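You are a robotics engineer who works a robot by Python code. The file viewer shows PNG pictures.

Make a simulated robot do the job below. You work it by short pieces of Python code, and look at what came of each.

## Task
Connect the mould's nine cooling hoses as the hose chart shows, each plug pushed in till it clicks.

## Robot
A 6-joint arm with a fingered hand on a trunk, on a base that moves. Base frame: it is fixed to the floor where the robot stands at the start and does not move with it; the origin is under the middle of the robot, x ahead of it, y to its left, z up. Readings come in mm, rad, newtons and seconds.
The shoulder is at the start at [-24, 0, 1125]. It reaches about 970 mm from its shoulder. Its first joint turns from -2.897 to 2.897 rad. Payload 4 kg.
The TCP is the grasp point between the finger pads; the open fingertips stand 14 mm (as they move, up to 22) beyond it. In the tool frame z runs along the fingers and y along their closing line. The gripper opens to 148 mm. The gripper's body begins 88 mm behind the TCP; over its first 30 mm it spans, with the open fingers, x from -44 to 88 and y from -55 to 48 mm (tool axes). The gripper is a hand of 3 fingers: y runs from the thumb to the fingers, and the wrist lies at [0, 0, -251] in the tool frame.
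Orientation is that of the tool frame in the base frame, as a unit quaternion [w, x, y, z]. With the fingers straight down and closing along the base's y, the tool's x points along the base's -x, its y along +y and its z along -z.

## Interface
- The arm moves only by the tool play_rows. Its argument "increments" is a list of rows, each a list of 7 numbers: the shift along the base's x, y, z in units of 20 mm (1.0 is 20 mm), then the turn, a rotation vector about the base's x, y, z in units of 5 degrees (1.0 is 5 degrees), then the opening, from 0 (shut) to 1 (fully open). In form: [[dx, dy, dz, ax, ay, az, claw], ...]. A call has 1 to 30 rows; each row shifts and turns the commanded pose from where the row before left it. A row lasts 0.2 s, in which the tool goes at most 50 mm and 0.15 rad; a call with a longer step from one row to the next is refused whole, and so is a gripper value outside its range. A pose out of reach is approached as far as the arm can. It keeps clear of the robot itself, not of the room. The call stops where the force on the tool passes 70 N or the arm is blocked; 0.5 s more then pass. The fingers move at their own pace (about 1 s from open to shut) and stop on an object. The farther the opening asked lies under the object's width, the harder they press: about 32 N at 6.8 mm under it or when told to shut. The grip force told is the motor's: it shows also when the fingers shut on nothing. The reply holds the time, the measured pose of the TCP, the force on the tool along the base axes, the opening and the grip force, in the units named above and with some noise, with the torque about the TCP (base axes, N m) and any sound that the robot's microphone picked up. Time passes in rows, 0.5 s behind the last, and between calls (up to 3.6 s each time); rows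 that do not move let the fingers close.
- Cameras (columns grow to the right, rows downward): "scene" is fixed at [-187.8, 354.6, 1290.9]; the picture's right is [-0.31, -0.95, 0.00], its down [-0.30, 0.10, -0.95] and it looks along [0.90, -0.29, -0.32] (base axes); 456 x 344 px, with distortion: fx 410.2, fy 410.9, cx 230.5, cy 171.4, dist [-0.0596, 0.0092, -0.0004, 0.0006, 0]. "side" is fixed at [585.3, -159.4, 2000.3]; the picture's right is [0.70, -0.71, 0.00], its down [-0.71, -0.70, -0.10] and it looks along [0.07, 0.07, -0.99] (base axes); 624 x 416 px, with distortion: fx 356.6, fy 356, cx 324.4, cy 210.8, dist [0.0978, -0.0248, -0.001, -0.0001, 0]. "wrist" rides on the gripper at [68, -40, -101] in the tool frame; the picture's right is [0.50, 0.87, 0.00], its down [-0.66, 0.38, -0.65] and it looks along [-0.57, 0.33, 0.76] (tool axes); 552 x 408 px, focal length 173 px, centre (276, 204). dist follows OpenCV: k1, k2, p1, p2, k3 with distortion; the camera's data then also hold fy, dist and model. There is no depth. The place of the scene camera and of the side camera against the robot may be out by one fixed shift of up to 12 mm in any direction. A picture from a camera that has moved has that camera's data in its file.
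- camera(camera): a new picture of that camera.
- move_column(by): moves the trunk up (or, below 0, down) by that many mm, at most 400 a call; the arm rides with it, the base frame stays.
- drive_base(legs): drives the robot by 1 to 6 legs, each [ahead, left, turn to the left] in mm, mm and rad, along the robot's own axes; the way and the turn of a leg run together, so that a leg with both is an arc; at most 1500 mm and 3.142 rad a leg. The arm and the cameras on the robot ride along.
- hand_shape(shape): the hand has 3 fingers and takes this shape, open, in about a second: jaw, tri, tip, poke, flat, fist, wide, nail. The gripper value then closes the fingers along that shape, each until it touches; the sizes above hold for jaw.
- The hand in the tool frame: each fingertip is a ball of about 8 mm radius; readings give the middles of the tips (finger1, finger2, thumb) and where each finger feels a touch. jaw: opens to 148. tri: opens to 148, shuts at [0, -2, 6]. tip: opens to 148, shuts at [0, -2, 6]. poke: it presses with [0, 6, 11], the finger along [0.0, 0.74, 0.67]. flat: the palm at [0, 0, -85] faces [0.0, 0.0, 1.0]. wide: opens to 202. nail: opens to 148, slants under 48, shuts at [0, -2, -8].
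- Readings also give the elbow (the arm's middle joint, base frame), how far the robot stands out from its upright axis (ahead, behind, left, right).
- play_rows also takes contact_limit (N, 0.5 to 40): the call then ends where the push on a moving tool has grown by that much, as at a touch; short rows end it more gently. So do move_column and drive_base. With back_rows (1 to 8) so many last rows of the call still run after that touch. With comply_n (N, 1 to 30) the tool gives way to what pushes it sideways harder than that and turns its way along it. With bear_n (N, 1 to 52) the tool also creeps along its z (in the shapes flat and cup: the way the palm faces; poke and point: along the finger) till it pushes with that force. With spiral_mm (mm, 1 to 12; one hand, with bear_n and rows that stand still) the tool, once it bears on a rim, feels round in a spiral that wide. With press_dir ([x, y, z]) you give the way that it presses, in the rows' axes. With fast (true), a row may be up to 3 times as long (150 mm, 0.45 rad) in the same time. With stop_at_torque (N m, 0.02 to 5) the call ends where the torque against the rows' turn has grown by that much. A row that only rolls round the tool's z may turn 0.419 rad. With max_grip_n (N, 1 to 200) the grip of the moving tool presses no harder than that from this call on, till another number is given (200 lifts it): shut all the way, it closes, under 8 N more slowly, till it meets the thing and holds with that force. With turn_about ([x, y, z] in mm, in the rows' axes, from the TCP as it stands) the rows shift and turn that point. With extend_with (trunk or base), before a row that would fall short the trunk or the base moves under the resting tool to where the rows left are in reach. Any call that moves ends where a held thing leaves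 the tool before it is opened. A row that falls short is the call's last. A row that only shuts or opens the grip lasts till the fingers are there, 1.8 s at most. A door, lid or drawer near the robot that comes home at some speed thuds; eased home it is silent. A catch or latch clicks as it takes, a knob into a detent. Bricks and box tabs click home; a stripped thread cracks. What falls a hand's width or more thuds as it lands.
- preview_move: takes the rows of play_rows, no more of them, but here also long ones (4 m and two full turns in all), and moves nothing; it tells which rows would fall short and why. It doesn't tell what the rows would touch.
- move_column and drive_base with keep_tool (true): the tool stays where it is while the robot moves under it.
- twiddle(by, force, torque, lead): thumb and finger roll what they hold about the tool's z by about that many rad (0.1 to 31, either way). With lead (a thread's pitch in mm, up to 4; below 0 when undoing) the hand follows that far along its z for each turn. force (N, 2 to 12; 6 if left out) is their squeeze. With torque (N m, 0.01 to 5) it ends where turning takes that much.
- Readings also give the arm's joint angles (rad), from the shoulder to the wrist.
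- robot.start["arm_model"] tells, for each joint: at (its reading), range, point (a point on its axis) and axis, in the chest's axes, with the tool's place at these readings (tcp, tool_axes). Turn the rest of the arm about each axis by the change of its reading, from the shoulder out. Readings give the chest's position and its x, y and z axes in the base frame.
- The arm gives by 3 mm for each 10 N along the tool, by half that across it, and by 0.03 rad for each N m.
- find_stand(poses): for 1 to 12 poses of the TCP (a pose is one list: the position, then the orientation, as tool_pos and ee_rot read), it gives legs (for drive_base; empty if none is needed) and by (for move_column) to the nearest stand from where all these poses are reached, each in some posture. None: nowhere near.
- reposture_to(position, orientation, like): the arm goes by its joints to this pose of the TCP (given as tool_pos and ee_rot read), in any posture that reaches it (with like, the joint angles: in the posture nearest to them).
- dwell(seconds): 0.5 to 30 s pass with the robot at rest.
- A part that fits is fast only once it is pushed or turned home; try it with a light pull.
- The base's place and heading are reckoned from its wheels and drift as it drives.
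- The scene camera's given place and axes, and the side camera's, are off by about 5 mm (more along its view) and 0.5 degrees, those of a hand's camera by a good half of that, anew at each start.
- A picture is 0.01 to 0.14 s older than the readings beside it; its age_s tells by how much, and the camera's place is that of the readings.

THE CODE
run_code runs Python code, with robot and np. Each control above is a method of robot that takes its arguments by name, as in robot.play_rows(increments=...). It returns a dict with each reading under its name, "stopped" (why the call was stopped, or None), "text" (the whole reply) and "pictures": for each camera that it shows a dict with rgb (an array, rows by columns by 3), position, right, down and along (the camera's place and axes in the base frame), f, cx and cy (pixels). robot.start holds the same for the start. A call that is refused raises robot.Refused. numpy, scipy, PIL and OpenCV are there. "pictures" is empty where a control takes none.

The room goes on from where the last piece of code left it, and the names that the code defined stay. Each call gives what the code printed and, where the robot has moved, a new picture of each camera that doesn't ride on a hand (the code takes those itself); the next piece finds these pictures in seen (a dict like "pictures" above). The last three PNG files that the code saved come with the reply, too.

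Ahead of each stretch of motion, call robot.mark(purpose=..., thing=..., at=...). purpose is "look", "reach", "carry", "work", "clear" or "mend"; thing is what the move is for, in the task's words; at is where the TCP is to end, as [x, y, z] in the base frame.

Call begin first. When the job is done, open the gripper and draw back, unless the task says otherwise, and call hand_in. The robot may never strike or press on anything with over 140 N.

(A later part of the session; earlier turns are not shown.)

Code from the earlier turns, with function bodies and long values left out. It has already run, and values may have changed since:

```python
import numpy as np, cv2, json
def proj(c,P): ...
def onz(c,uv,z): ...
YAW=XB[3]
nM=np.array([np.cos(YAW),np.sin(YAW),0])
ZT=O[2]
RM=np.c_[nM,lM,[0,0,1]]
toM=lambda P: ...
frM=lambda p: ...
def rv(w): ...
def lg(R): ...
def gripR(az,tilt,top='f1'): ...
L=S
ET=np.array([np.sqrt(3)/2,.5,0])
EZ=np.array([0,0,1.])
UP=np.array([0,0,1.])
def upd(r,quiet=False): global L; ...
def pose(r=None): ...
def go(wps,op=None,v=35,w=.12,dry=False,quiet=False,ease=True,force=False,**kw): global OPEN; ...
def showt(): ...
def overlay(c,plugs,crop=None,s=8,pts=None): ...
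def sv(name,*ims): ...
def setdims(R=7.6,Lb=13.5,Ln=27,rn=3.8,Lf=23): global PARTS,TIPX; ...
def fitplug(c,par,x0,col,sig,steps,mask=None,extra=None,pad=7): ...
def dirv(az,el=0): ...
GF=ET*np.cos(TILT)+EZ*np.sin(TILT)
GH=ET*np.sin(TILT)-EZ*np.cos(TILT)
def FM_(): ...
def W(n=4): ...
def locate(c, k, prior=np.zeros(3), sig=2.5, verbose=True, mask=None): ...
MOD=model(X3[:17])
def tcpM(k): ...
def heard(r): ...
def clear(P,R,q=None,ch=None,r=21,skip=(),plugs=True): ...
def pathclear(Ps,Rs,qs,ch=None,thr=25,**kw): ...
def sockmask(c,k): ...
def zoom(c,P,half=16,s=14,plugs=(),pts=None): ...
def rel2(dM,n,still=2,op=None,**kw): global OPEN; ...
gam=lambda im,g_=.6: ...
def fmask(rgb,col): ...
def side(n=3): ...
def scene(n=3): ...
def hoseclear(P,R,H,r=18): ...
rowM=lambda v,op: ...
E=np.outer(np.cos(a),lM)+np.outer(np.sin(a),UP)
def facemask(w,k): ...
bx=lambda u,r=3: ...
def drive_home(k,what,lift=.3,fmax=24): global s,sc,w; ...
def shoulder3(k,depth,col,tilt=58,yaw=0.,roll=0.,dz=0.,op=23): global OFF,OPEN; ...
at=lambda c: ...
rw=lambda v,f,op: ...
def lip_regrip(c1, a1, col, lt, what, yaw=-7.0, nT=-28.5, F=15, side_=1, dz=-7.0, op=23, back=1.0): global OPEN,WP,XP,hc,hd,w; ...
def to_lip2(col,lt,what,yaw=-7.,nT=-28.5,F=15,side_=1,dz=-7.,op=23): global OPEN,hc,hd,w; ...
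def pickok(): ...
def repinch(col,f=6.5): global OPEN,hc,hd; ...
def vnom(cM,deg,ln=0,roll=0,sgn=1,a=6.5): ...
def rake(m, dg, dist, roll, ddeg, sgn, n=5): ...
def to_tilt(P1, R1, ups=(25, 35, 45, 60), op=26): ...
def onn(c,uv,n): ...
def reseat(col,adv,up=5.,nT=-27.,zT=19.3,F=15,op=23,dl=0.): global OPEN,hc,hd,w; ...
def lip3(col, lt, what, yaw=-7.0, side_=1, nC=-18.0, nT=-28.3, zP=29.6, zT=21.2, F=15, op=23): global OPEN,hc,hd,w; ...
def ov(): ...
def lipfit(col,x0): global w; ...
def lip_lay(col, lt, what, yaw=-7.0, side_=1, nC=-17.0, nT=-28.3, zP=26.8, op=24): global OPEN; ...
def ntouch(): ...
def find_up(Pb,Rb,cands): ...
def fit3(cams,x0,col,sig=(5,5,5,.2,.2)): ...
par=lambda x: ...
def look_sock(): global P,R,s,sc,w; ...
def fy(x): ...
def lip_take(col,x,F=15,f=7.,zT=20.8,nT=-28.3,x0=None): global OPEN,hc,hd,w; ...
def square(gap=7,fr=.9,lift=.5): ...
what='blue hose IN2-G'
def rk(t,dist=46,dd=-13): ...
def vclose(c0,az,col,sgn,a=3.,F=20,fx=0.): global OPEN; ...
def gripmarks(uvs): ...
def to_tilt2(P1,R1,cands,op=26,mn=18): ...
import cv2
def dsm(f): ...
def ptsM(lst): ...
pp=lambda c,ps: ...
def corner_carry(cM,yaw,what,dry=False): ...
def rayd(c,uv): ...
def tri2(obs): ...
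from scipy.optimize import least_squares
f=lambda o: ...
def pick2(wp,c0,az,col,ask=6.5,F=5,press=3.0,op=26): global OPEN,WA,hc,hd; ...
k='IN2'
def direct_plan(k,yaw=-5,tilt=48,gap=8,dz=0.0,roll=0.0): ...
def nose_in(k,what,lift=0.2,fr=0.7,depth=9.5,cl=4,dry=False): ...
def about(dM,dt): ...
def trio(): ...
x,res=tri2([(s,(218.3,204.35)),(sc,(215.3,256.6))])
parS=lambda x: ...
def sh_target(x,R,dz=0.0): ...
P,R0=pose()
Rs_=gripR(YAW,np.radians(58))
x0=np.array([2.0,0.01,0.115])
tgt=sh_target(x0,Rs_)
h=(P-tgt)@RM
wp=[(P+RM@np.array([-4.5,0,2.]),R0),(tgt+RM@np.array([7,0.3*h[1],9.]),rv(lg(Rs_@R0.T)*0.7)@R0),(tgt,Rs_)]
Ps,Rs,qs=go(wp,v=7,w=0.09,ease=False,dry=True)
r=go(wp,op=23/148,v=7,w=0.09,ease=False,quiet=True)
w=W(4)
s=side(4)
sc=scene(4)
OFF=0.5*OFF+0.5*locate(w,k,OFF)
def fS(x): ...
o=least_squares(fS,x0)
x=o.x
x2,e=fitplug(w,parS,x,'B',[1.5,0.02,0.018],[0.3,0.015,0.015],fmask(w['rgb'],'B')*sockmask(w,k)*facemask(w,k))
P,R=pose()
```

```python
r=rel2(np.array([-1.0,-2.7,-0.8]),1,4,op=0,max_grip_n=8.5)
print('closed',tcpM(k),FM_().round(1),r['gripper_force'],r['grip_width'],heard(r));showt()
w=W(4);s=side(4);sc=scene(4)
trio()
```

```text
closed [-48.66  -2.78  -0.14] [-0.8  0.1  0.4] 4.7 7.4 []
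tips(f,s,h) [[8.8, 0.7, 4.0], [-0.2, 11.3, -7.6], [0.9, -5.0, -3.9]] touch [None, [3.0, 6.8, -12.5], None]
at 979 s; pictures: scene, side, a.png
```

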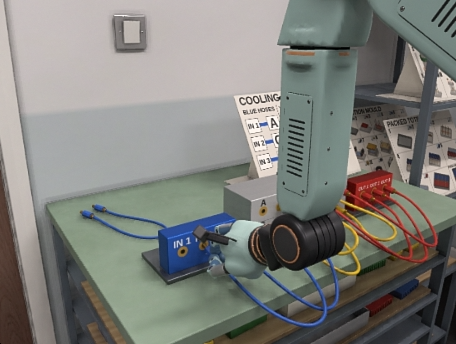

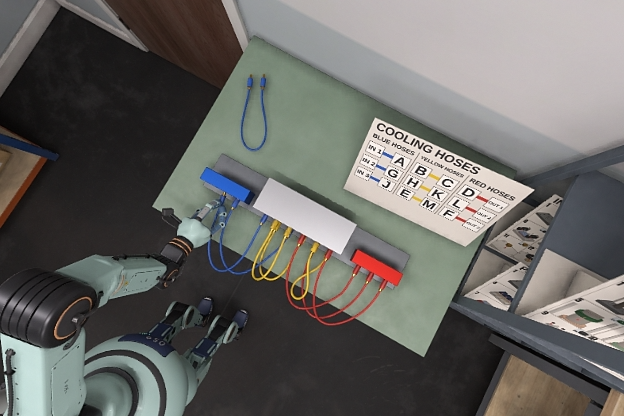

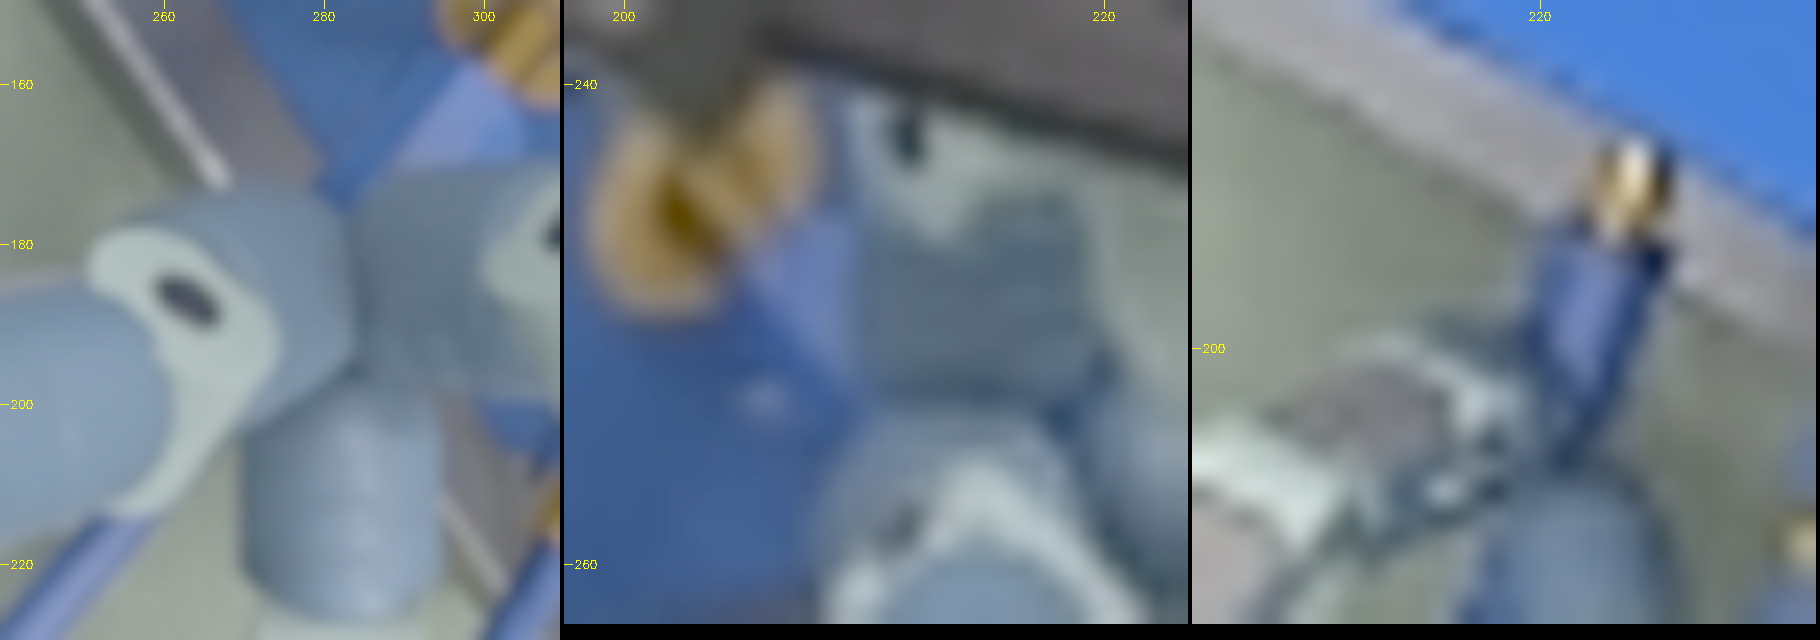

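```python
P,R=pose()
ims=[]
x3,e=fitplug(w,parS,np.array([2,0.03,0.3]),'B',[2,0.05,0.08],[0.3,0.015,0.015],fmask(w['rgb'],'B')*sockmask(w,k)*facemask(w,k));print(x3[0],np.degrees(x3[1:]),e)
tc=P+R@np.array(L['touch'][1]);print((tc-MOD[k]-OFF)@RM)
for xx in (np.array([2.0,0.02,0.33]),):
    c,d=parS(xx)
    print('ferrule',(c-18*d-MOD[k]-OFF)@RM)
    sv('a.png',gam(overlay(w,[(c,d)],(230,135,330,235),6),0.55),gam(zoom(sc,MOD[k]-24*nM,13,24,plugs=[(c-OFF,d)]),0.6),gam(zoom(s,MOD[k]-30*nM,13,24,plugs=[(c-OFF,d)]),0.7))
sv('b.png',cv2.resize(w['rgb'],None,fx=2,fy=2,interpolation=cv2.INTER_CUBIC),gam(zoom(sc,MOD[k]-60*nM,45,9),0.7))
```

```text
2.0000082870527742 [ 1.72 17.19] 1.062486736296395e-05
[-43.9   -9.64 -12.  ]
ferrule [-41.14  -0.82 -14.1 ]
at 979 s; pictures: a.png, b.png
```

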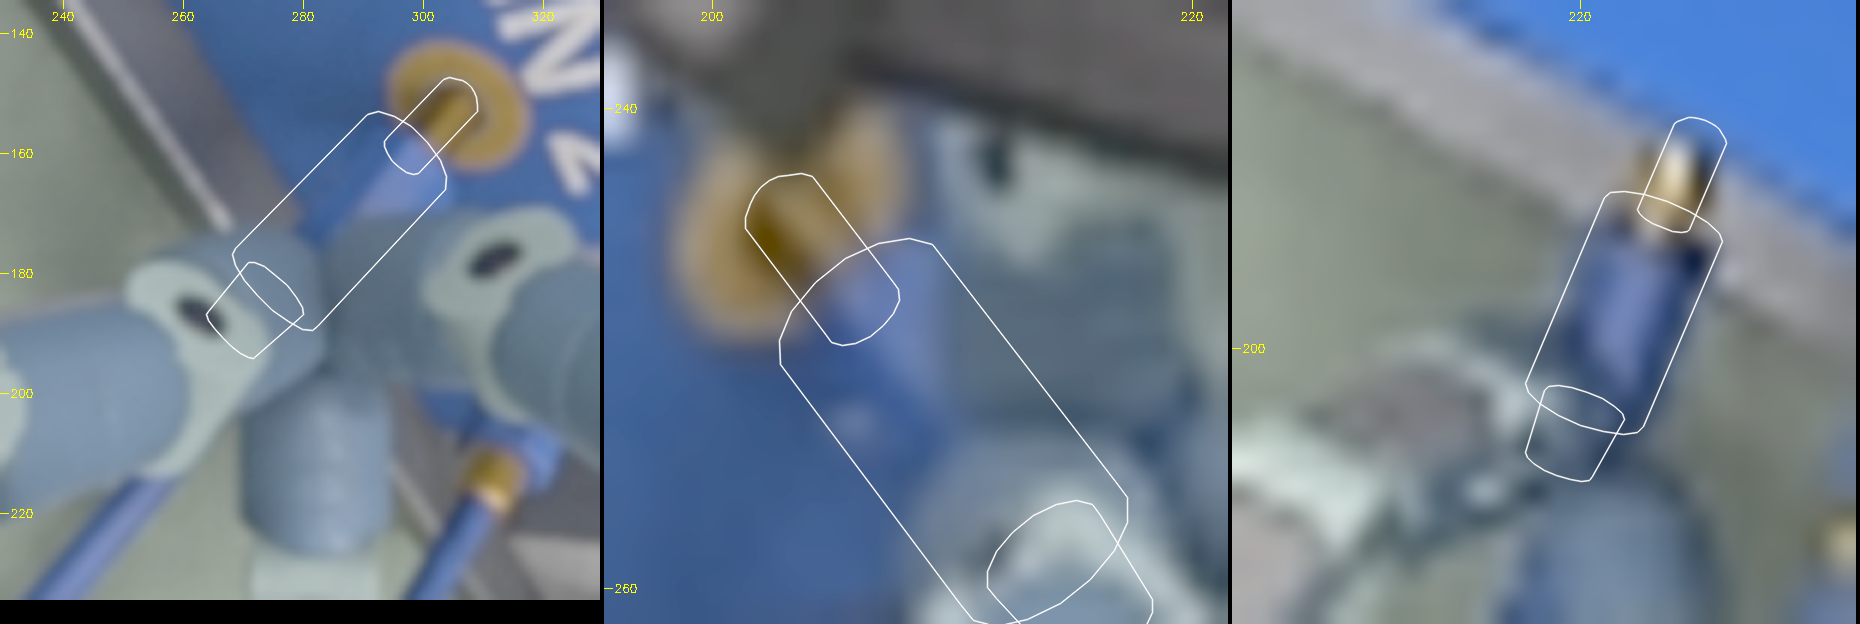

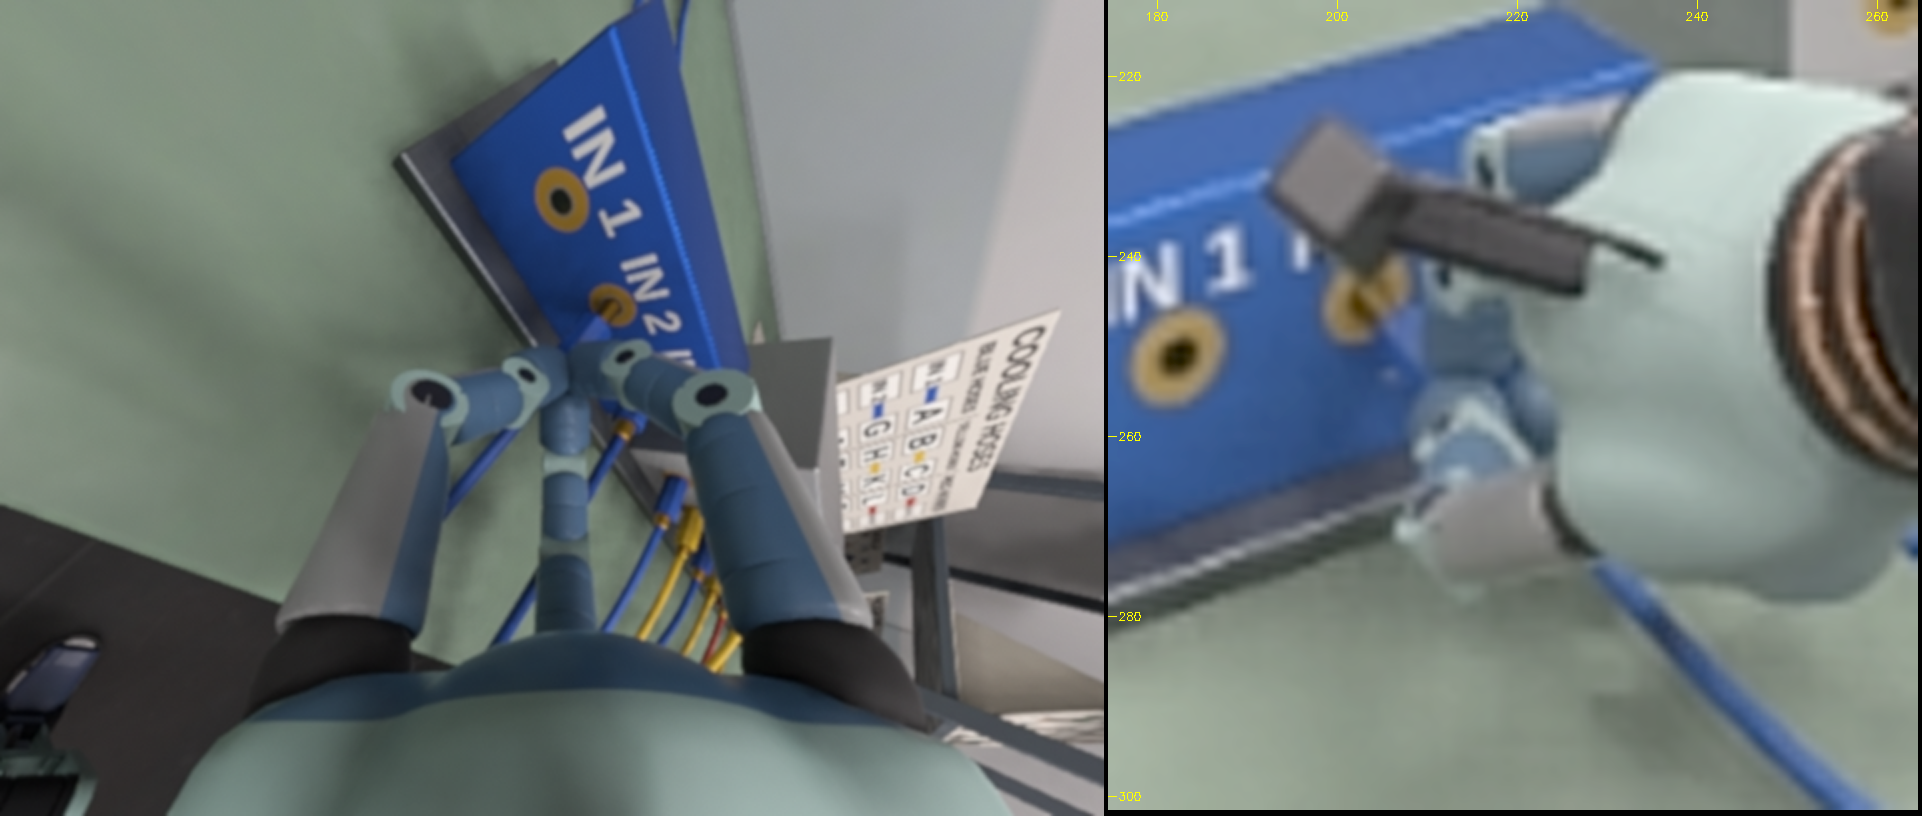

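```python
robot.mark(purpose='mend',thing=what+', plug hanging in the mouth of IN2',at=list(map(float,MOD[k]+OFF+RM@np.array([-58,-2,-12.]))))
OPEN=29/148
r=upd(robot.play_rows(increments=[rowM([-1.5,0,0.5],OPEN)]),True)
print(tcpM(k),FM_().round(1),heard(r));showt()
w=W(4);s=side(4);sc=scene(4)
sv('a.png',gam(overlay(w,[],(220,135,330,245),6),0.55),gam(zoom(sc,MOD[k]-34*nM-15*UP,24,13),0.6),gam(zoom(s,MOD[k]-34*nM,16,19),0.7))
```

```text
[-49.41  -1.81   0.06] [-0.6  0.7 -0.1] []
tips(f,s,h) [[16.2, 0.3, 11.5], [-2.7, 17.9, -10.2], [-2.1, -17.1, -11.3]] touch []
at 980 s; pictures: scene, side, a.png
```

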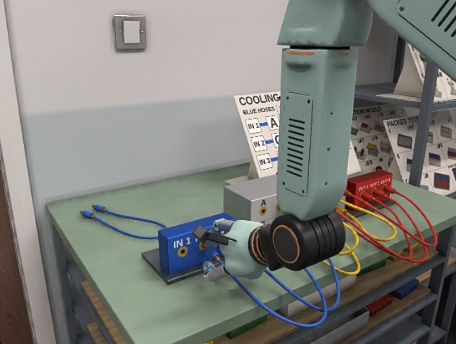

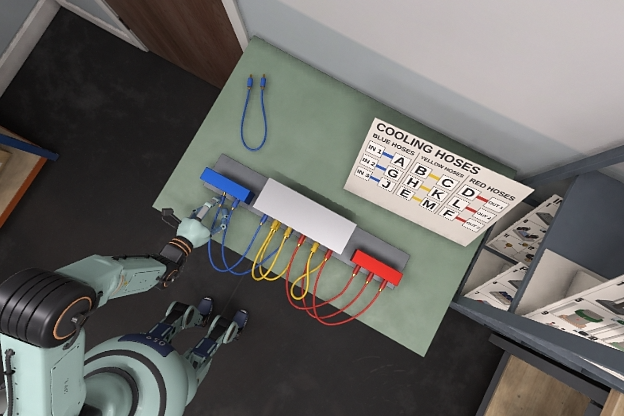

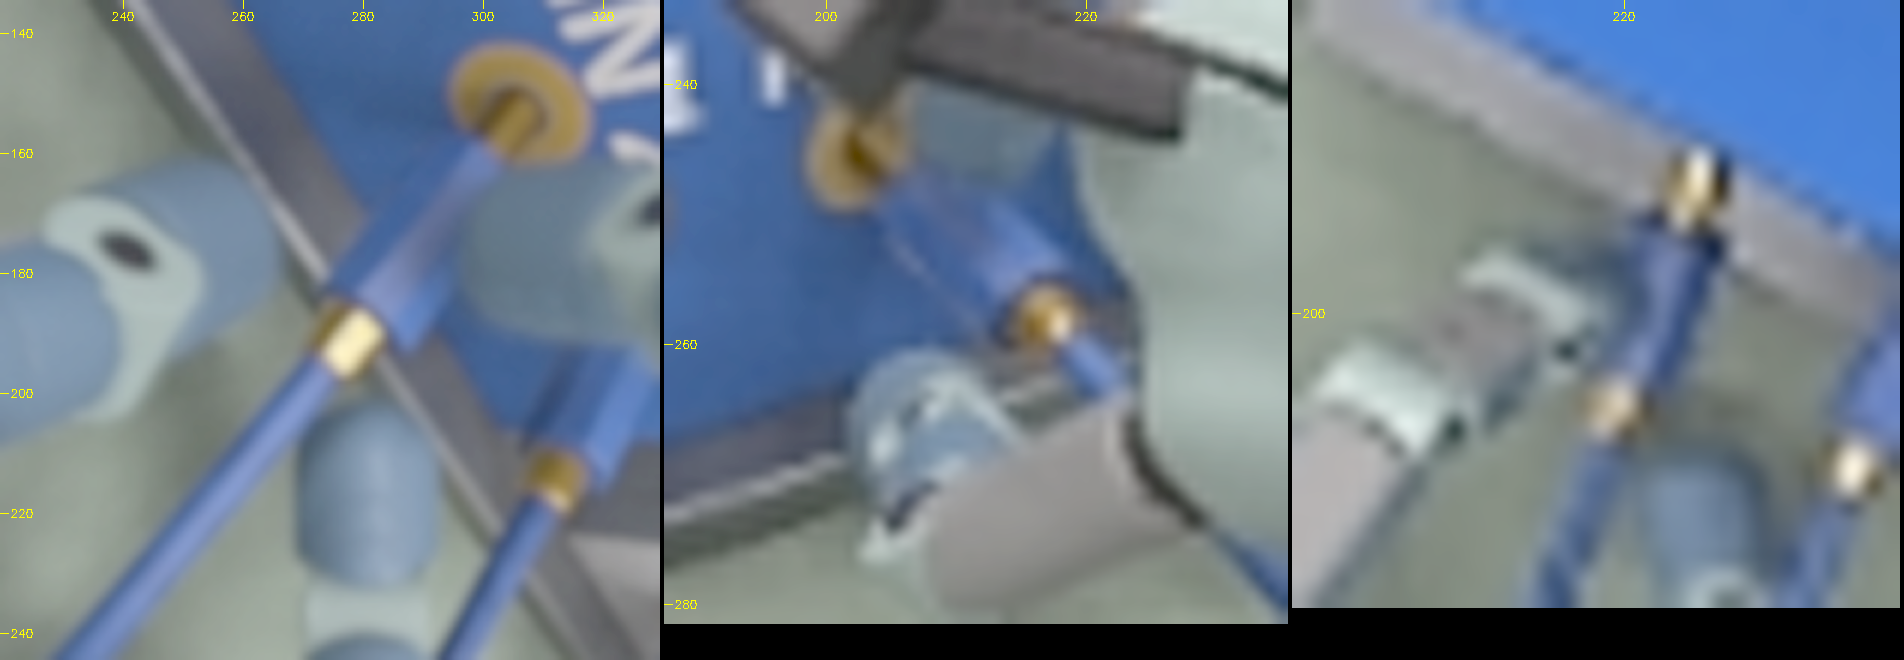

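```python
OFF=0.5*OFF+0.5*locate(w,k,OFF)
x0=np.array([1,0.07,0.2])
def fS(x):
    c,d=parS(x);fe=c-18*d
    return np.r_[(proj(w,fe)[0]-(277.8,191.0))/0.6,(proj(s,fe-OFF)[0]-(219.4+0.6,205.0-0.6))/0.5,(proj(sc,fe-OFF)[0]-(217.0,258.0))/0.7,(x-x0)/np.array([4,0.08,0.1])]
o=least_squares(fS,x0);x=o.x;print(x[0],np.degrees(x[1:]),o.fun.round(1))
x2,e=fitplug(w,parS,x,'B',[1.5,0.03,0.03],[0.3,0.015,0.015],fmask(w['rgb'],'B')*sockmask(w,k)*facemask(w,k));print(x2[0],np.degrees(x2[1:]),e)
H3=np.array([[n_,211-max(0,-n_-36)**2*0.0009,47.3-max(0,-n_-36)*0.04-max(0,-n_-36)**2*0.0011] for n_ in np.arange(-36,-170,-6.)])
H3b=np.array([frM(p) for p in H3])
sv('a.png',gam(overlay(w,[parS(x)],(245,135,330,225),7,proj(w,MOD[k]+OFF+10.6*E)),0.6),gam(overlay(w,[],(200,180,360,340),4,proj(w,H3b+OFF)),0.6))
sv('b.png',gam(zoom(s,frM(np.array([-90,215,40.])),35,10,pts=proj(s,H3b)),0.7),gam(zoom(sc,frM(np.array([-120,215,30.])),55,7,pts=proj(sc,H3b)),0.7))
P,R=pose()
xs=(x+x2)/2
def body_target(x,R,ax=-4.6,y0=-0.7):
    c,d=parS(x);up=np.cross(d,np.cross(UP,d));up/=np.linalg.norm(up)
    return c+ax*d-y0*up-R@(-2.5*ET+5.5*EZ)
tips=np.array([L[n] for n in ('finger1','finger2','thumb')]) if 'finger1' in L else None
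print([n for n in L.keys()])
print('now',hoseclear(P,R,H3+OFF@RM,21))
for tl in (62,68):
  for yw in (4,-3,-8):
    for ro in (-20,-10,0,10):
        R2=rv(nM*np.radians(ro))@gripR(YAW+np.radians(yw),np.radians(tl));P2=body_target(xs,R2)
        print(tl,yw,ro,hoseclear(P2,R2,H3+OFF@RM,21)[:2],hoseclear(P2,R2,H3+OFF@RM,16)[:2],round(clear(P2,R2,r=21)['plugIN3'][0],1),round(clear(P2,R2,r=21)['blue'][0],1))
```

```text
rings [('IN1', [1.7, 1.2], np.float64(10.61), 45), ('IN2', [1.6, 1.2], np.float64(10.39), 28)] off M [-4.74  1.74  1.34] res 0.1 dP [ 0.67 -2.02  2.11]
1.6345926931735253 [ 5.47 12.79] [-0.1  0.1 -0.1 -0.1 -0.  -0.3  0.2  0.3  0.2]
1.9279057492804945 [ 4.68 14.5 ] 0.25361064772441605
['stopped', 'text', 'time', 'tool_pos', 'ee_rot', 'wrist_force', 'moment', 'grip_width', 'gripper_force', 'shape', 'fingertips', 'joint angles', 'elbow', "joints allow a turn about the tool's z of", 'trunk travel left (down, up)', 'robot x, y, heading', 'stands out', 'chest position', 'chest axes', 'stops so far', 'pictures']
now (np.float64(-7.0), 15, array([-88.65, 211.03,  44.44]))
62 4 -20 (np.float64(-6.3), 14) (np.float64(-3.7), 15) 0.8 14.4
62 4 -10 (np.float64(-11.5), 15) (np.float64(-10.0), 15) 1.8 14.4
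62 4 0 (np.float64(-11.4), 16) (np.float64(-11.4), 16) 5.0 14.4
62 4 10 (np.float64(-12.2), 17) (np.float64(-12.2), 17) 9.4 14.4
62 -3 -20 (np.float64(-3.6), 14) (np.float64(-1.2), 15) 4.8 14.4
62 -3 -10 (np.float64(-6.8), 15) (np.float64(-5.8), 16) 6.0 14.4
62 -3 0 (np.float64(-9.5), 16) (np.float64(-9.5), 16) 8.7 14.4
62 -3 10 (np.float64(-5.2), 16) (np.float64(-5.2), 16) 12.3 14.4
62 -8 -20 (np.float64(-0.6), 14) (np.float64(1.3), 15) 7.3 14.5
62 -8 -10 (np.float64(-2.9), 15) (np.float64(-2.7), 16) 8.5 14.5
62 -8 0 (np.float64(-5.0), 16) (np.float64(-5.0), 16) 10.9 14.5
62 -8 10 (np.float64(-2.6), 16) (np.float64(-2.6), 16) 14.2 14.5
68 4 -20 (np.float64(-8.8), 15) (np.float64(-7.8), 15) -0.2 16.6
68 4 -10 (np.float64(-11.3), 16) (np.float64(-11.3), 16) 1.8 16.6
68 4 0 (np.float64(-10.9), 17) (np.float64(-10.9), 17) 5.6 16.6
68 4 10 (np.float64(-10.0), 17) (np.float64(-10.0), 17) 10.5 16.6
68 -3 -20 (np.float64(-6.0), 15) (np.float64(-4.4), 16) 4.1 16.6
68 -3 -10 (np.float64(-9.3), 16) (np.float64(-9.3), 16) 5.8 16.6
68 -3 0 (np.float64(-6.7), 16) (np.float64(-6.7), 16) 8.9 16.6
68 -3 10 (np.float64(-4.0), 17) (np.float64(-4.0), 17) 12.9 16.6
68 -8 -20 (np.float64(-2.9), 15) (np.float64(-2.2), 16) 6.6 16.6
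68 -8 -10 (np.float64(-5.1), 16) (np.float64(-5.1), 16) 8.2 16.6
68 -8 0 (np.float64(-3.4), 16) (np.float64(-3.4), 16) 11.0 16.6
68 -8 10 (np.float64(1.5), 17) (np.float64(1.5), 17) 14.6 16.6
at 980 s; pictures: a.png, b.png
```

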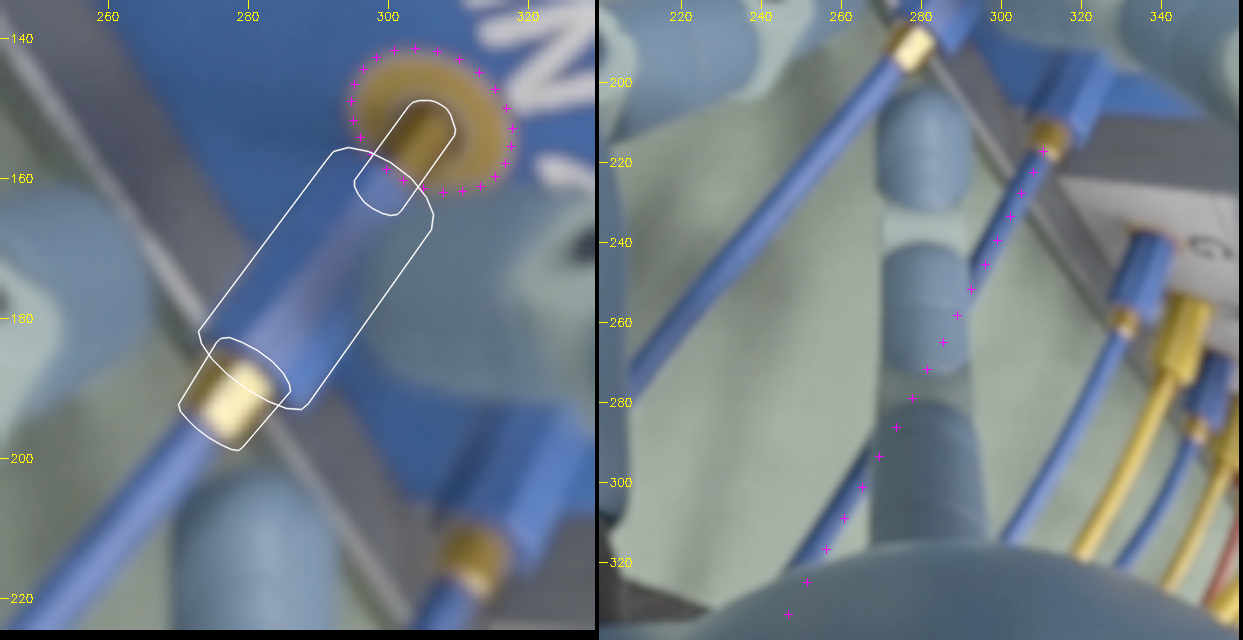

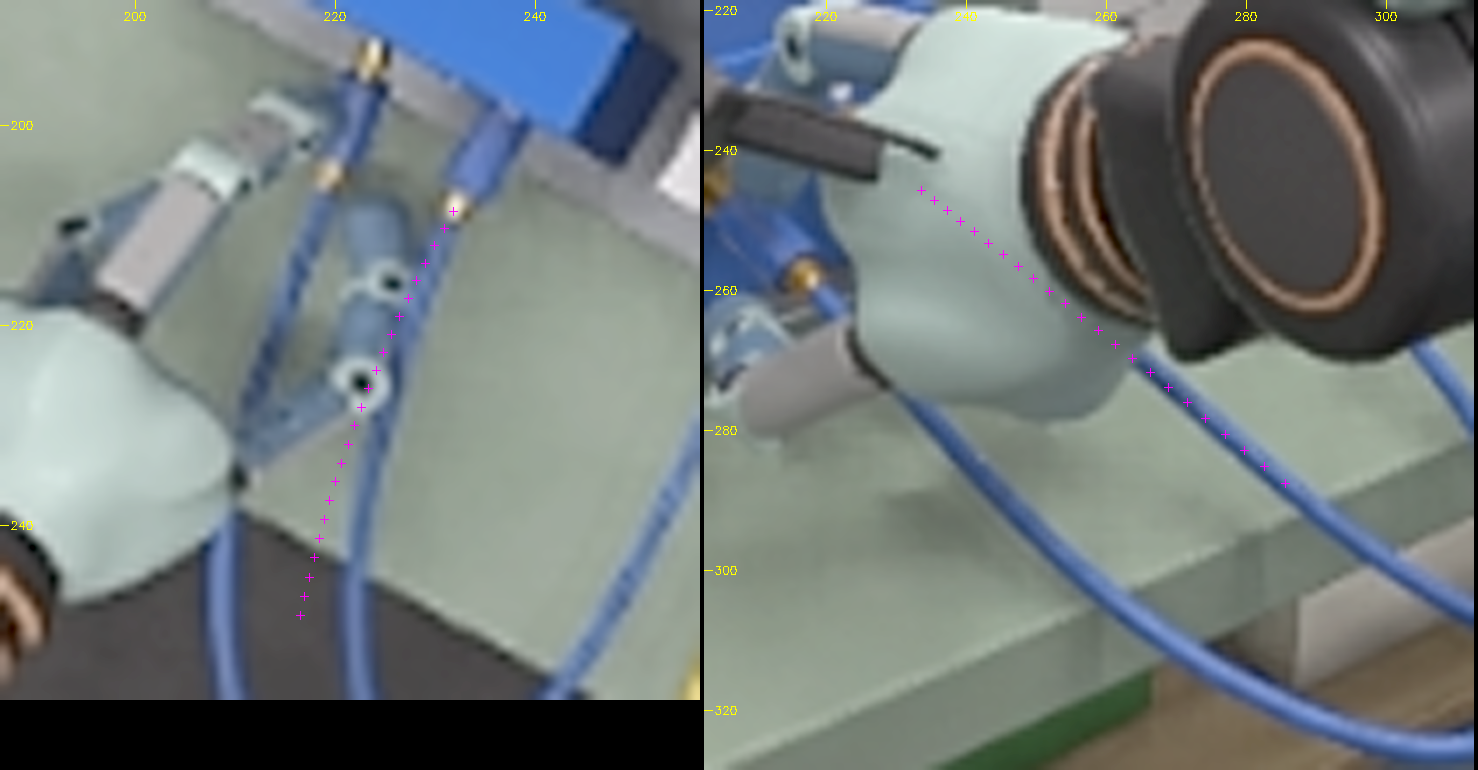

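```python
xs=np.array([1.7,np.radians(5.1),np.radians(13.4)])
def body_target(x,R,f=9.0,h=-6.0):
    c,d=parS(x);return c-R@(f*GF+h*GH)
R2=gripR(YAW+np.radians(0),np.radians(66));P2=body_target(xs,R2)
P,R=pose()
print((P2-MOD[k]-OFF)@RM)
wp=[(P+(P2-P)*0.45+1.5*UP,rv(lg(R2@R.T)*0.6)@R),(P2,R2)]
Ps,Rs,qs=go(wp,v=5,w=0.06,ease=False,dry=True);pathclear(Ps,Rs,qs,r=21,thr=12)
robot.mark(purpose='mend',thing=what+', firm grip on the plug hanging in IN2',at=list(map(float,P2)))
r=go(wp,v=5,w=0.06,ease=False,quiet=True)
print(r['stopped'],tcpM(k),FM_().round(1),heard(r));showt()
w=W(4);s=side(4);sc=scene(4)
OFF=0.5*OFF+0.5*locate(w,k,OFF)
x2,e=fitplug(w,parS,xs,'B',[1.5,0.03,0.03],[0.3,0.015,0.015],fmask(w['rgb'],'B')*sockmask(w,k)*facemask(w,k));print(x2[0],np.degrees(x2[1:]),e)
P,R=pose()
print('err',(body_target(xs,R)-P)@RM,(body_target(x2,R)-P)@RM)
c,d=parS(xs)
sv('a.png',gam(overlay(w,[(c,d)],(245,135,330,225),7,proj(w,MOD[k]+OFF+10.6*E)),0.55),gam(zoom(sc,MOD[k]-30*nM,13,24,plugs=[(c-OFF,d)]),0.6),gam(zoom(s,MOD[k]-30*nM,13,24,plugs=[(c-OFF,d)]),0.7))
```

```text
[-35.3   -2.23  -2.69]
rows 4 ikerr 0.0000 margin 0.26 maxstep 0.07 minJ6 1.02 qend [ 0.04  0.88  2.27  0.11 -1.23  1.06]
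clear {'plugIN3': (9.2, 'sph12', 'row4')}
None [-36.62  -1.99  -1.39] [-2.3 -0.2  1.1] []
tips(f,s,h) [[18.2, 0.5, 13.1], [-2.4, 19.4, -13.5], [-2.9, -19.2, -12.3]] touch []
rings [('IN1', [2.1, 1.4], np.float64(10.64), 45), ('IN2', [2.1, 1.5], np.float64(10.26), 18)] off M [-4.63  2.09  1.5 ] res 0.1 dP [-0.03 -1.24  0.45]
1.9816205203985717 [ 8.17 15.59] 0.18051542653285405
err [ 1.35 -0.15 -1.28] [ 2.02 -1.41 -2.16]
at 981 s; pictures: scene, side, a.png
```

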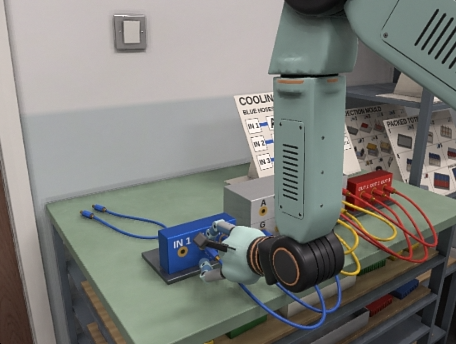

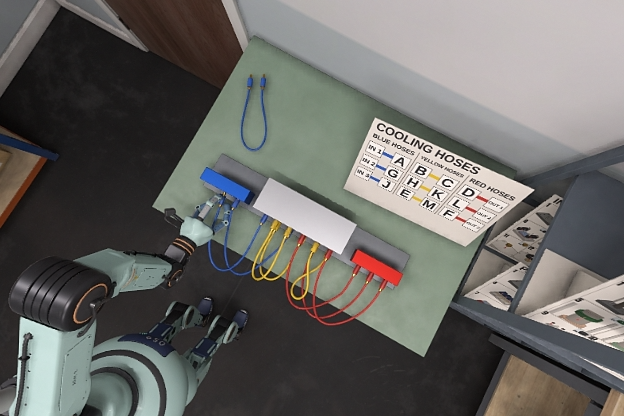

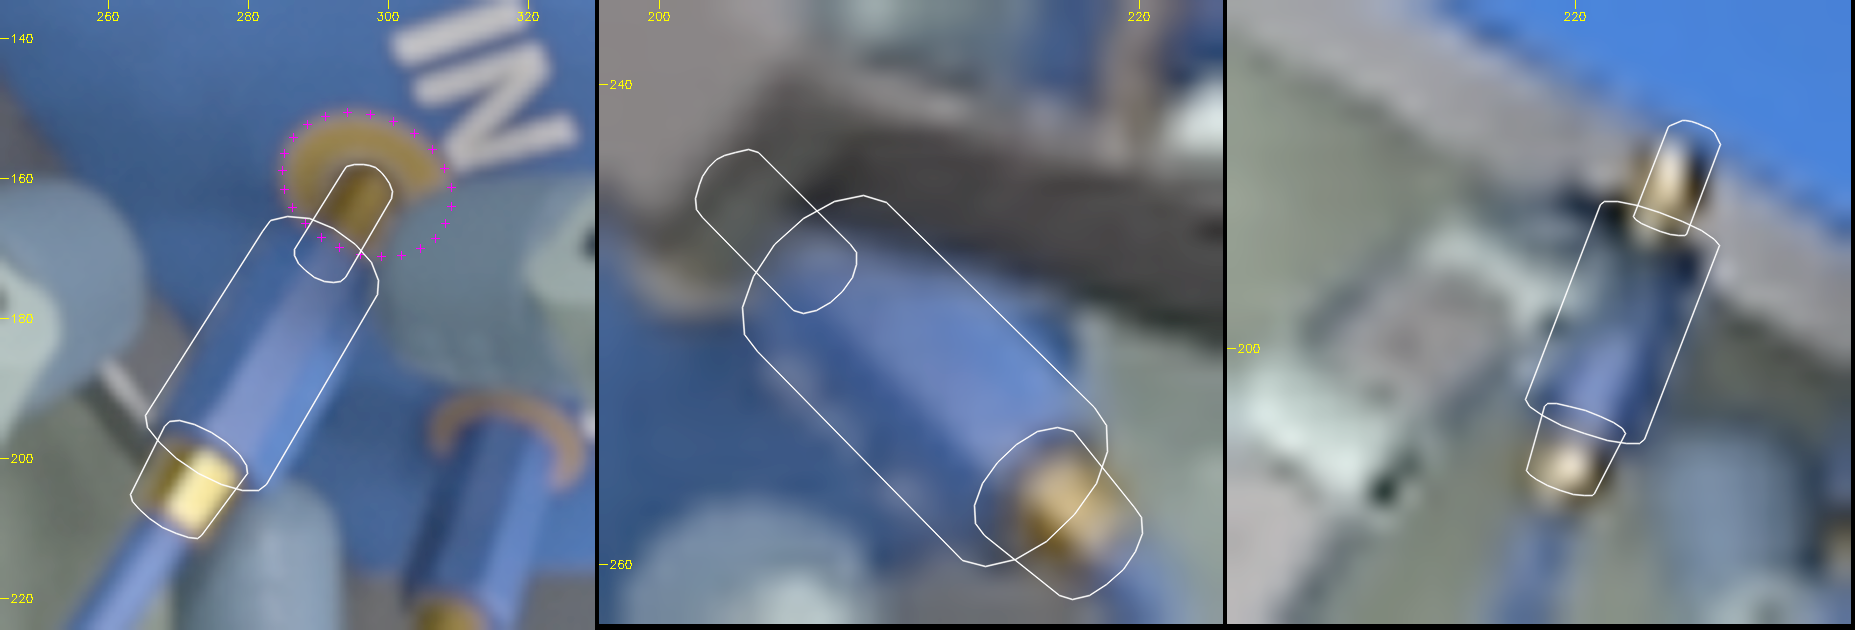

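```python
r=upd(robot.play_rows(increments=[rowM([0.8,-0.5,-1.4],OPEN),rowM([0,0,0],OPEN),rowM([0,0,0.01],0),rowM([0,0,0],0),rowM([0,0,0],0)],max_grip_n=14),True);OPEN=0.0
print('closed',tcpM(k),FM_().round(1),r['gripper_force'],r['grip_width'],heard(r));showt()
w=W(4);s=side(4);sc=scene(4)
trio()
```

```text
closed [-33.64  -4.16  -4.55] [-0.6 -0.   0.4] 14.3 0.0 []
tips(f,s,h) [[10.9, -0.1, 0.2], [2.8, 6.7, -7.3], [3.1, -5.7, -6.4]] touch []
at 984 s; pictures: scene, side, a.png
```

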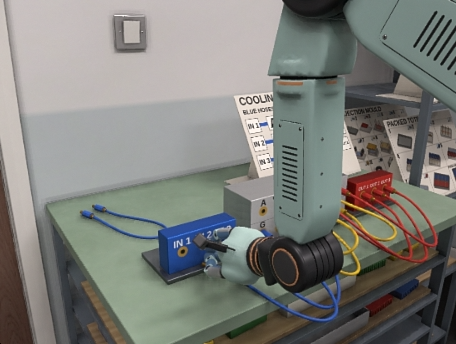

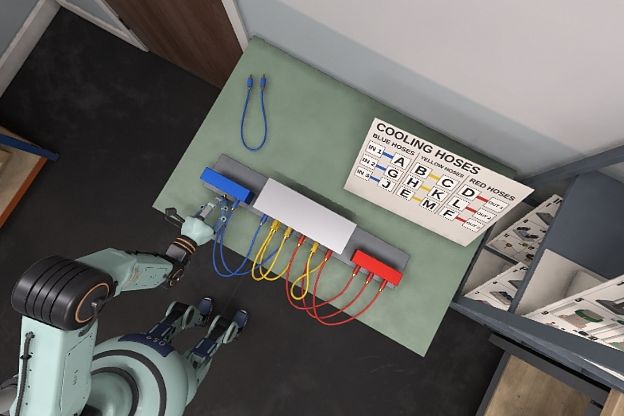

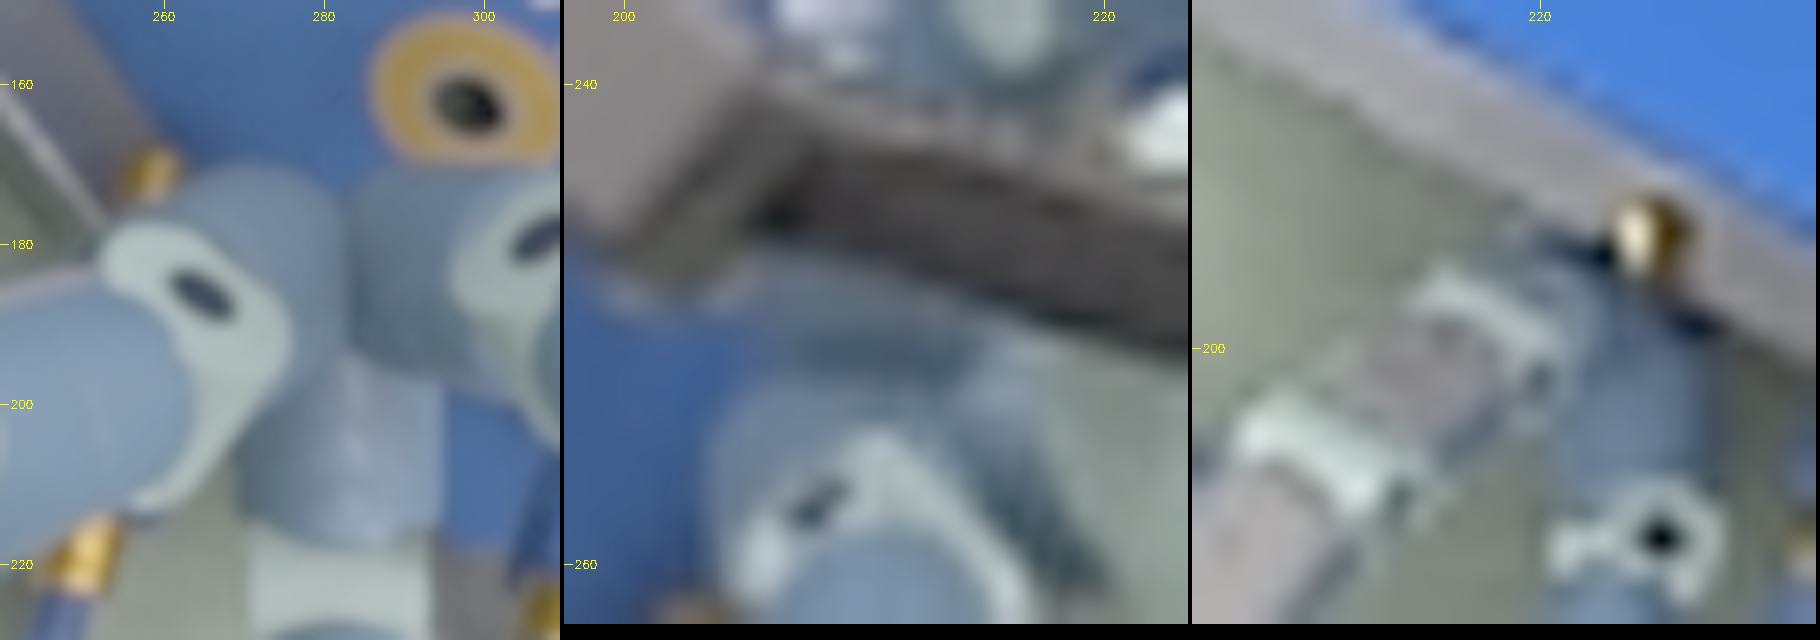

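```python
P,R=pose()
def parT(x): return (frM(np.array([x[0],x[1],x[4]])),dirv(YAW+x[2],x[3]))
def fT(x):
    c,d=parT(x)
    return np.r_[(proj(w,c-18*d)[0]-(251,218.5))/0.8,(proj(w,c+26*d)[0]-(259,170.5))/0.8,(proj(s,c+21*d-OFF)[0]-(224.6+0.6,195.4-0.6))/0.5,((c-13.5*d)[2]-ZT-1-7.6)/1.0]
o=least_squares(fT,[-38,245,0.3,0.1,10]);xT=o.x;print(xT,np.degrees(xT[2:4]),o.fun.round(1))
c,d=parT(xT);print('tip',toM(c+TIPX*d))
sv('a.png',gam(overlay(w,[(c,d)],(200,130,330,280),5),0.55),gam(zoom(sc,c,30,11,plugs=[(c-OFF,d)]),0.6),gam(zoom(s,c-20*d,24,12,plugs=[(c-OFF,d)]),0.7))
sv('b.png',cv2.resize(w['rgb'],None,fx=1.6,fy=1.6,interpolation=cv2.INTER_CUBIC),cv2.resize(sc['rgb'],None,fx=2,fy=2,interpolation=cv2.INTER_CUBIC))
```

```text
[-33.73 250.94   0.53   0.12  10.27] [30.54  6.89] [-0.  -0.2  0.  -0.7  0.6  2.   0.1]
tip [-10.21 264.82  13.57]
at 984 s; pictures: a.png, b.png
```

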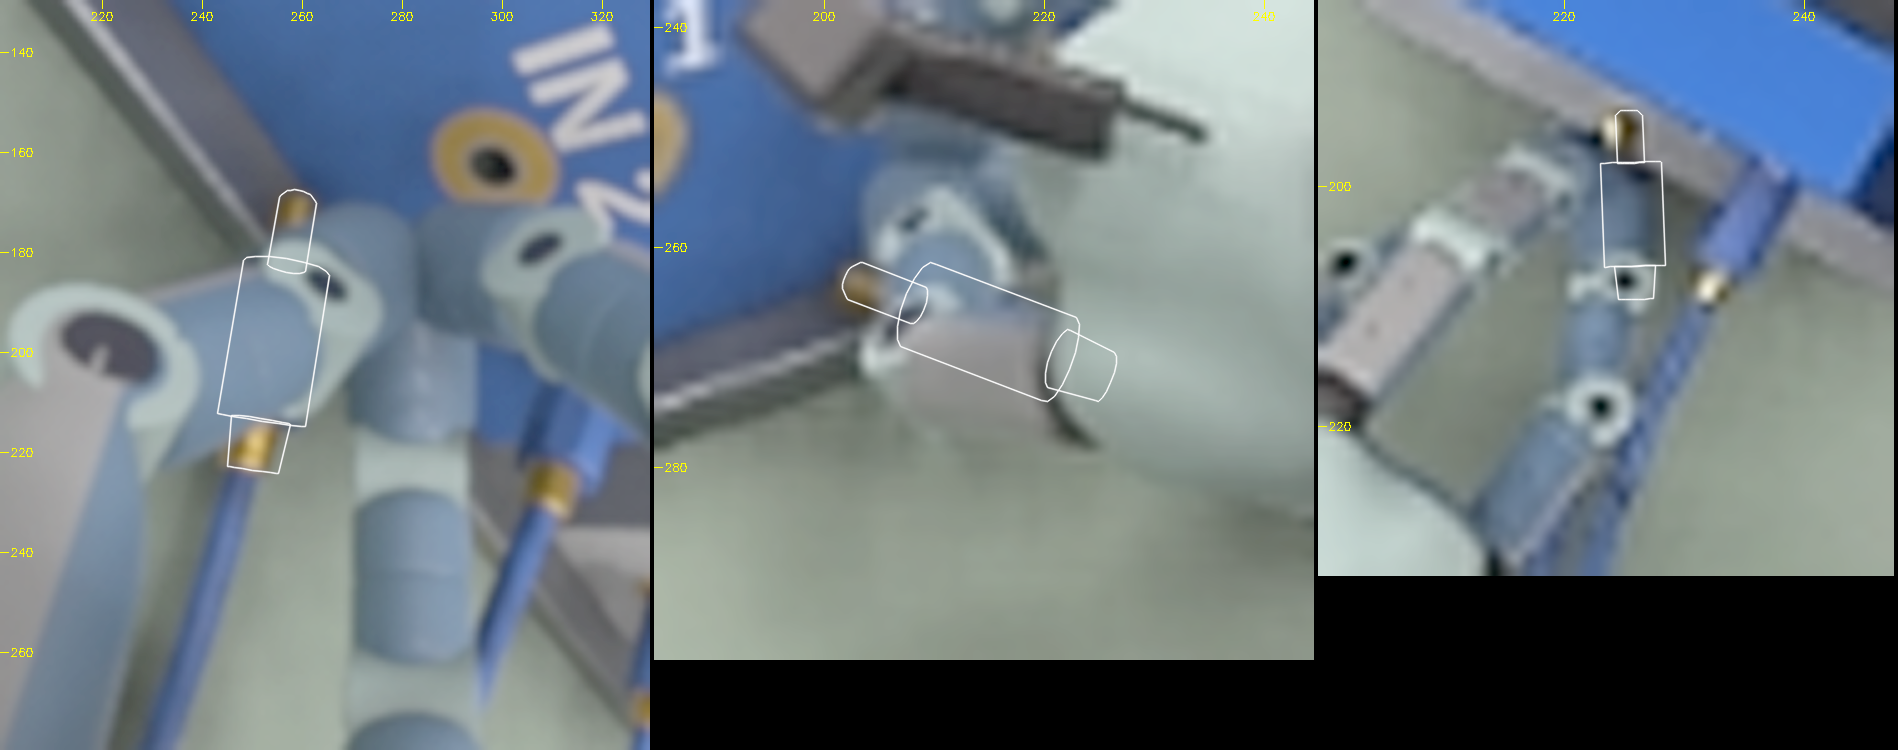

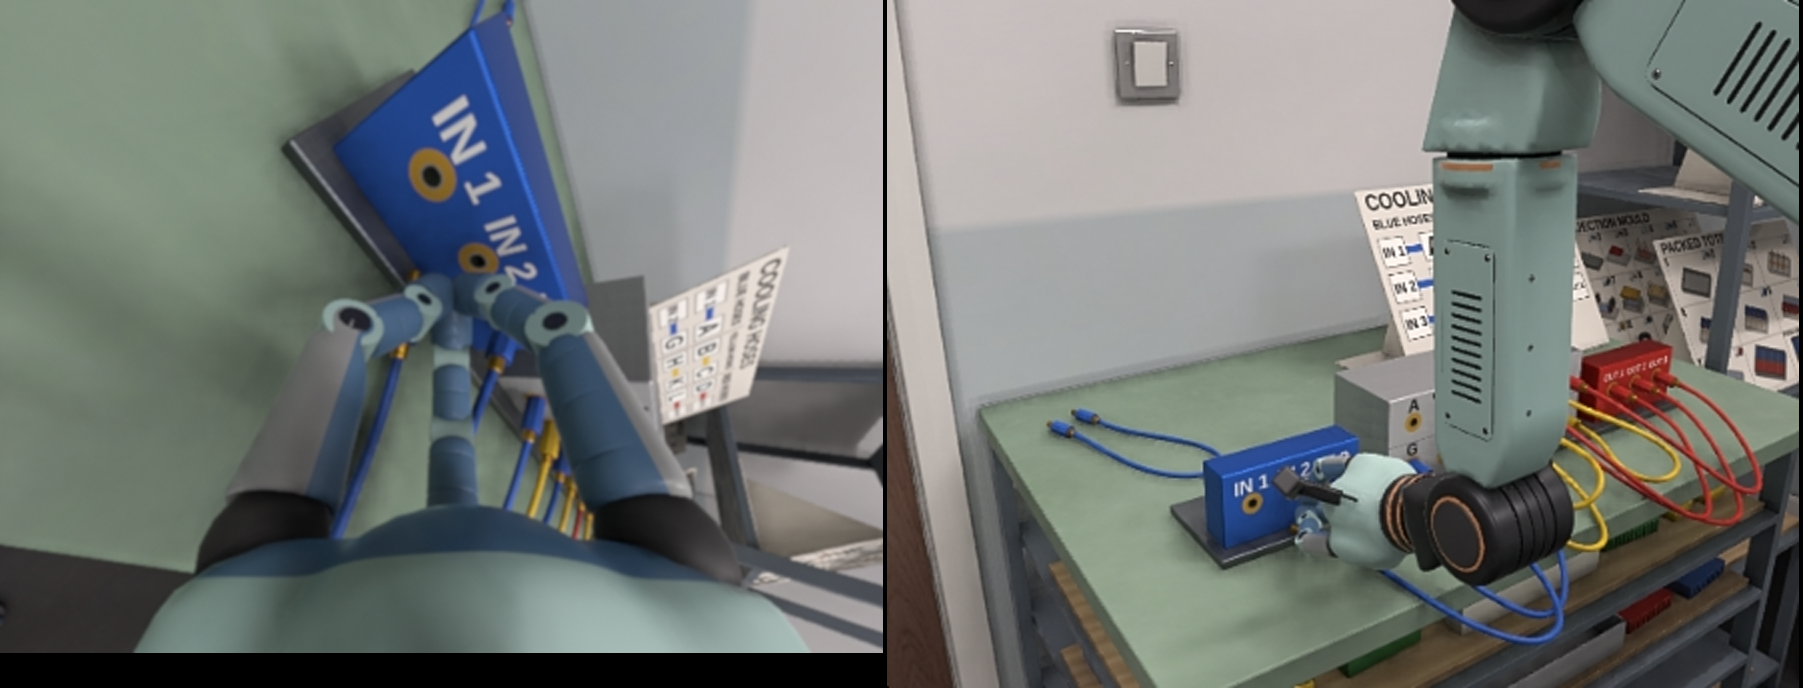

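```python
hp=[((231.9,208.0),47.3),((230,212.5),46),((227,220),43),((224,228.5),39),((222.5,238),32),((222,246),24)]
Hh=np.array([toM(onz(s,u,ZT+z)) for u,z in hp]);print(Hh.round(0))
H3=np.vstack([np.linspace(Hh[i],Hh[i+1],5,endpoint=False) for i in range(len(Hh)-1)])+OFF@RM+np.array([2,-0.5,0])
P,R=pose()
def HP(n,l,z,yw,tl=50): return (frM(np.array([n,l,z],float)),gripR(YAW+np.radians(yw),np.radians(tl)))
wp=[HP(-45,254,41,-8,59),HP(-44,249,32,-15,51),HP(-43,248.5,23,-15)]
Ps,Rs,qs=go(wp,v=9,w=0.1,dry=True);pathclear(Ps,Rs,qs,r=22,thr=12)
print([round(hoseclear(p,r_,H3,22)[0],1) for p,r_ in zip(Ps,Rs)])
cT,dT=parT(xT)
Hp=np.array([toM(cT+t*dT) for t in np.arange(-13,14,3.)]);Hf=np.array([toM(cT+t*dT) for t in np.arange(-60,-14,3.)])
print('body',[round(hoseclear(p,r_,Hp,22)[0]-4.3,1) for p,r_ in zip(Ps,Rs)])
print('tail',[round(hoseclear(p,r_,Hf,22)[0],1) for p,r_ in zip(Ps,Rs)])
wp2=wp+[HP(-46,262,22.5,-9),HP(-47,278,22.5,-2)]
Ps,Rs,qs=go(wp2,v=9,w=0.1,dry=True);pathclear(Ps,Rs,qs,r=22,thr=12)
```

```text
[[ -34.  212.   47.]
 [ -49.  210.   46.]
 [ -74.  208.   43.]
 [-101.  203.   39.]
 [-129.  194.   32.]
 [-152.  185.   24.]]
rows 7 ikerr 0.0001 margin 0.30 maxstep 0.11 minJ6 0.78 qend [-0.05  0.79  2.17  0.52 -0.78  0.97]
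clear {'table': (3.0, 'sph11', 'row7'), 'plugIN3': (8.2, 'sph12', 'row0')}
[np.float64(-7.6), np.float64(-7.5), np.float64(-5.1), np.float64(-2.2), np.float64(-1.7), np.float64(-0.2), np.float64(1.6), np.float64(3.3)]
body [np.float64(9.9), np.float64(9.2), np.float64(7.6), np.float64(6.3), np.float64(4.8), np.float64(2.8), np.float64(0.0), np.float64(-0.8)]
tail [np.float64(14.4), np.float64(13.6), np.float64(11.9), np.float64(9.9), np.float64(7.3), np.float64(3.7), np.float64(-0.4), np.float64(-2.1)]
rows 10 ikerr 0.0000 margin 0.30 maxstep 0.12 minJ6 0.78 qend [-0.02  0.78  2.21  0.23 -0.8   1.02]
clear {'table': (2.5, 'sph11', 'row7'), 'plugIN3': (8.2, 'sph12', 'row0')}
at 984 s; pictures: none, as the robot has not moved
```

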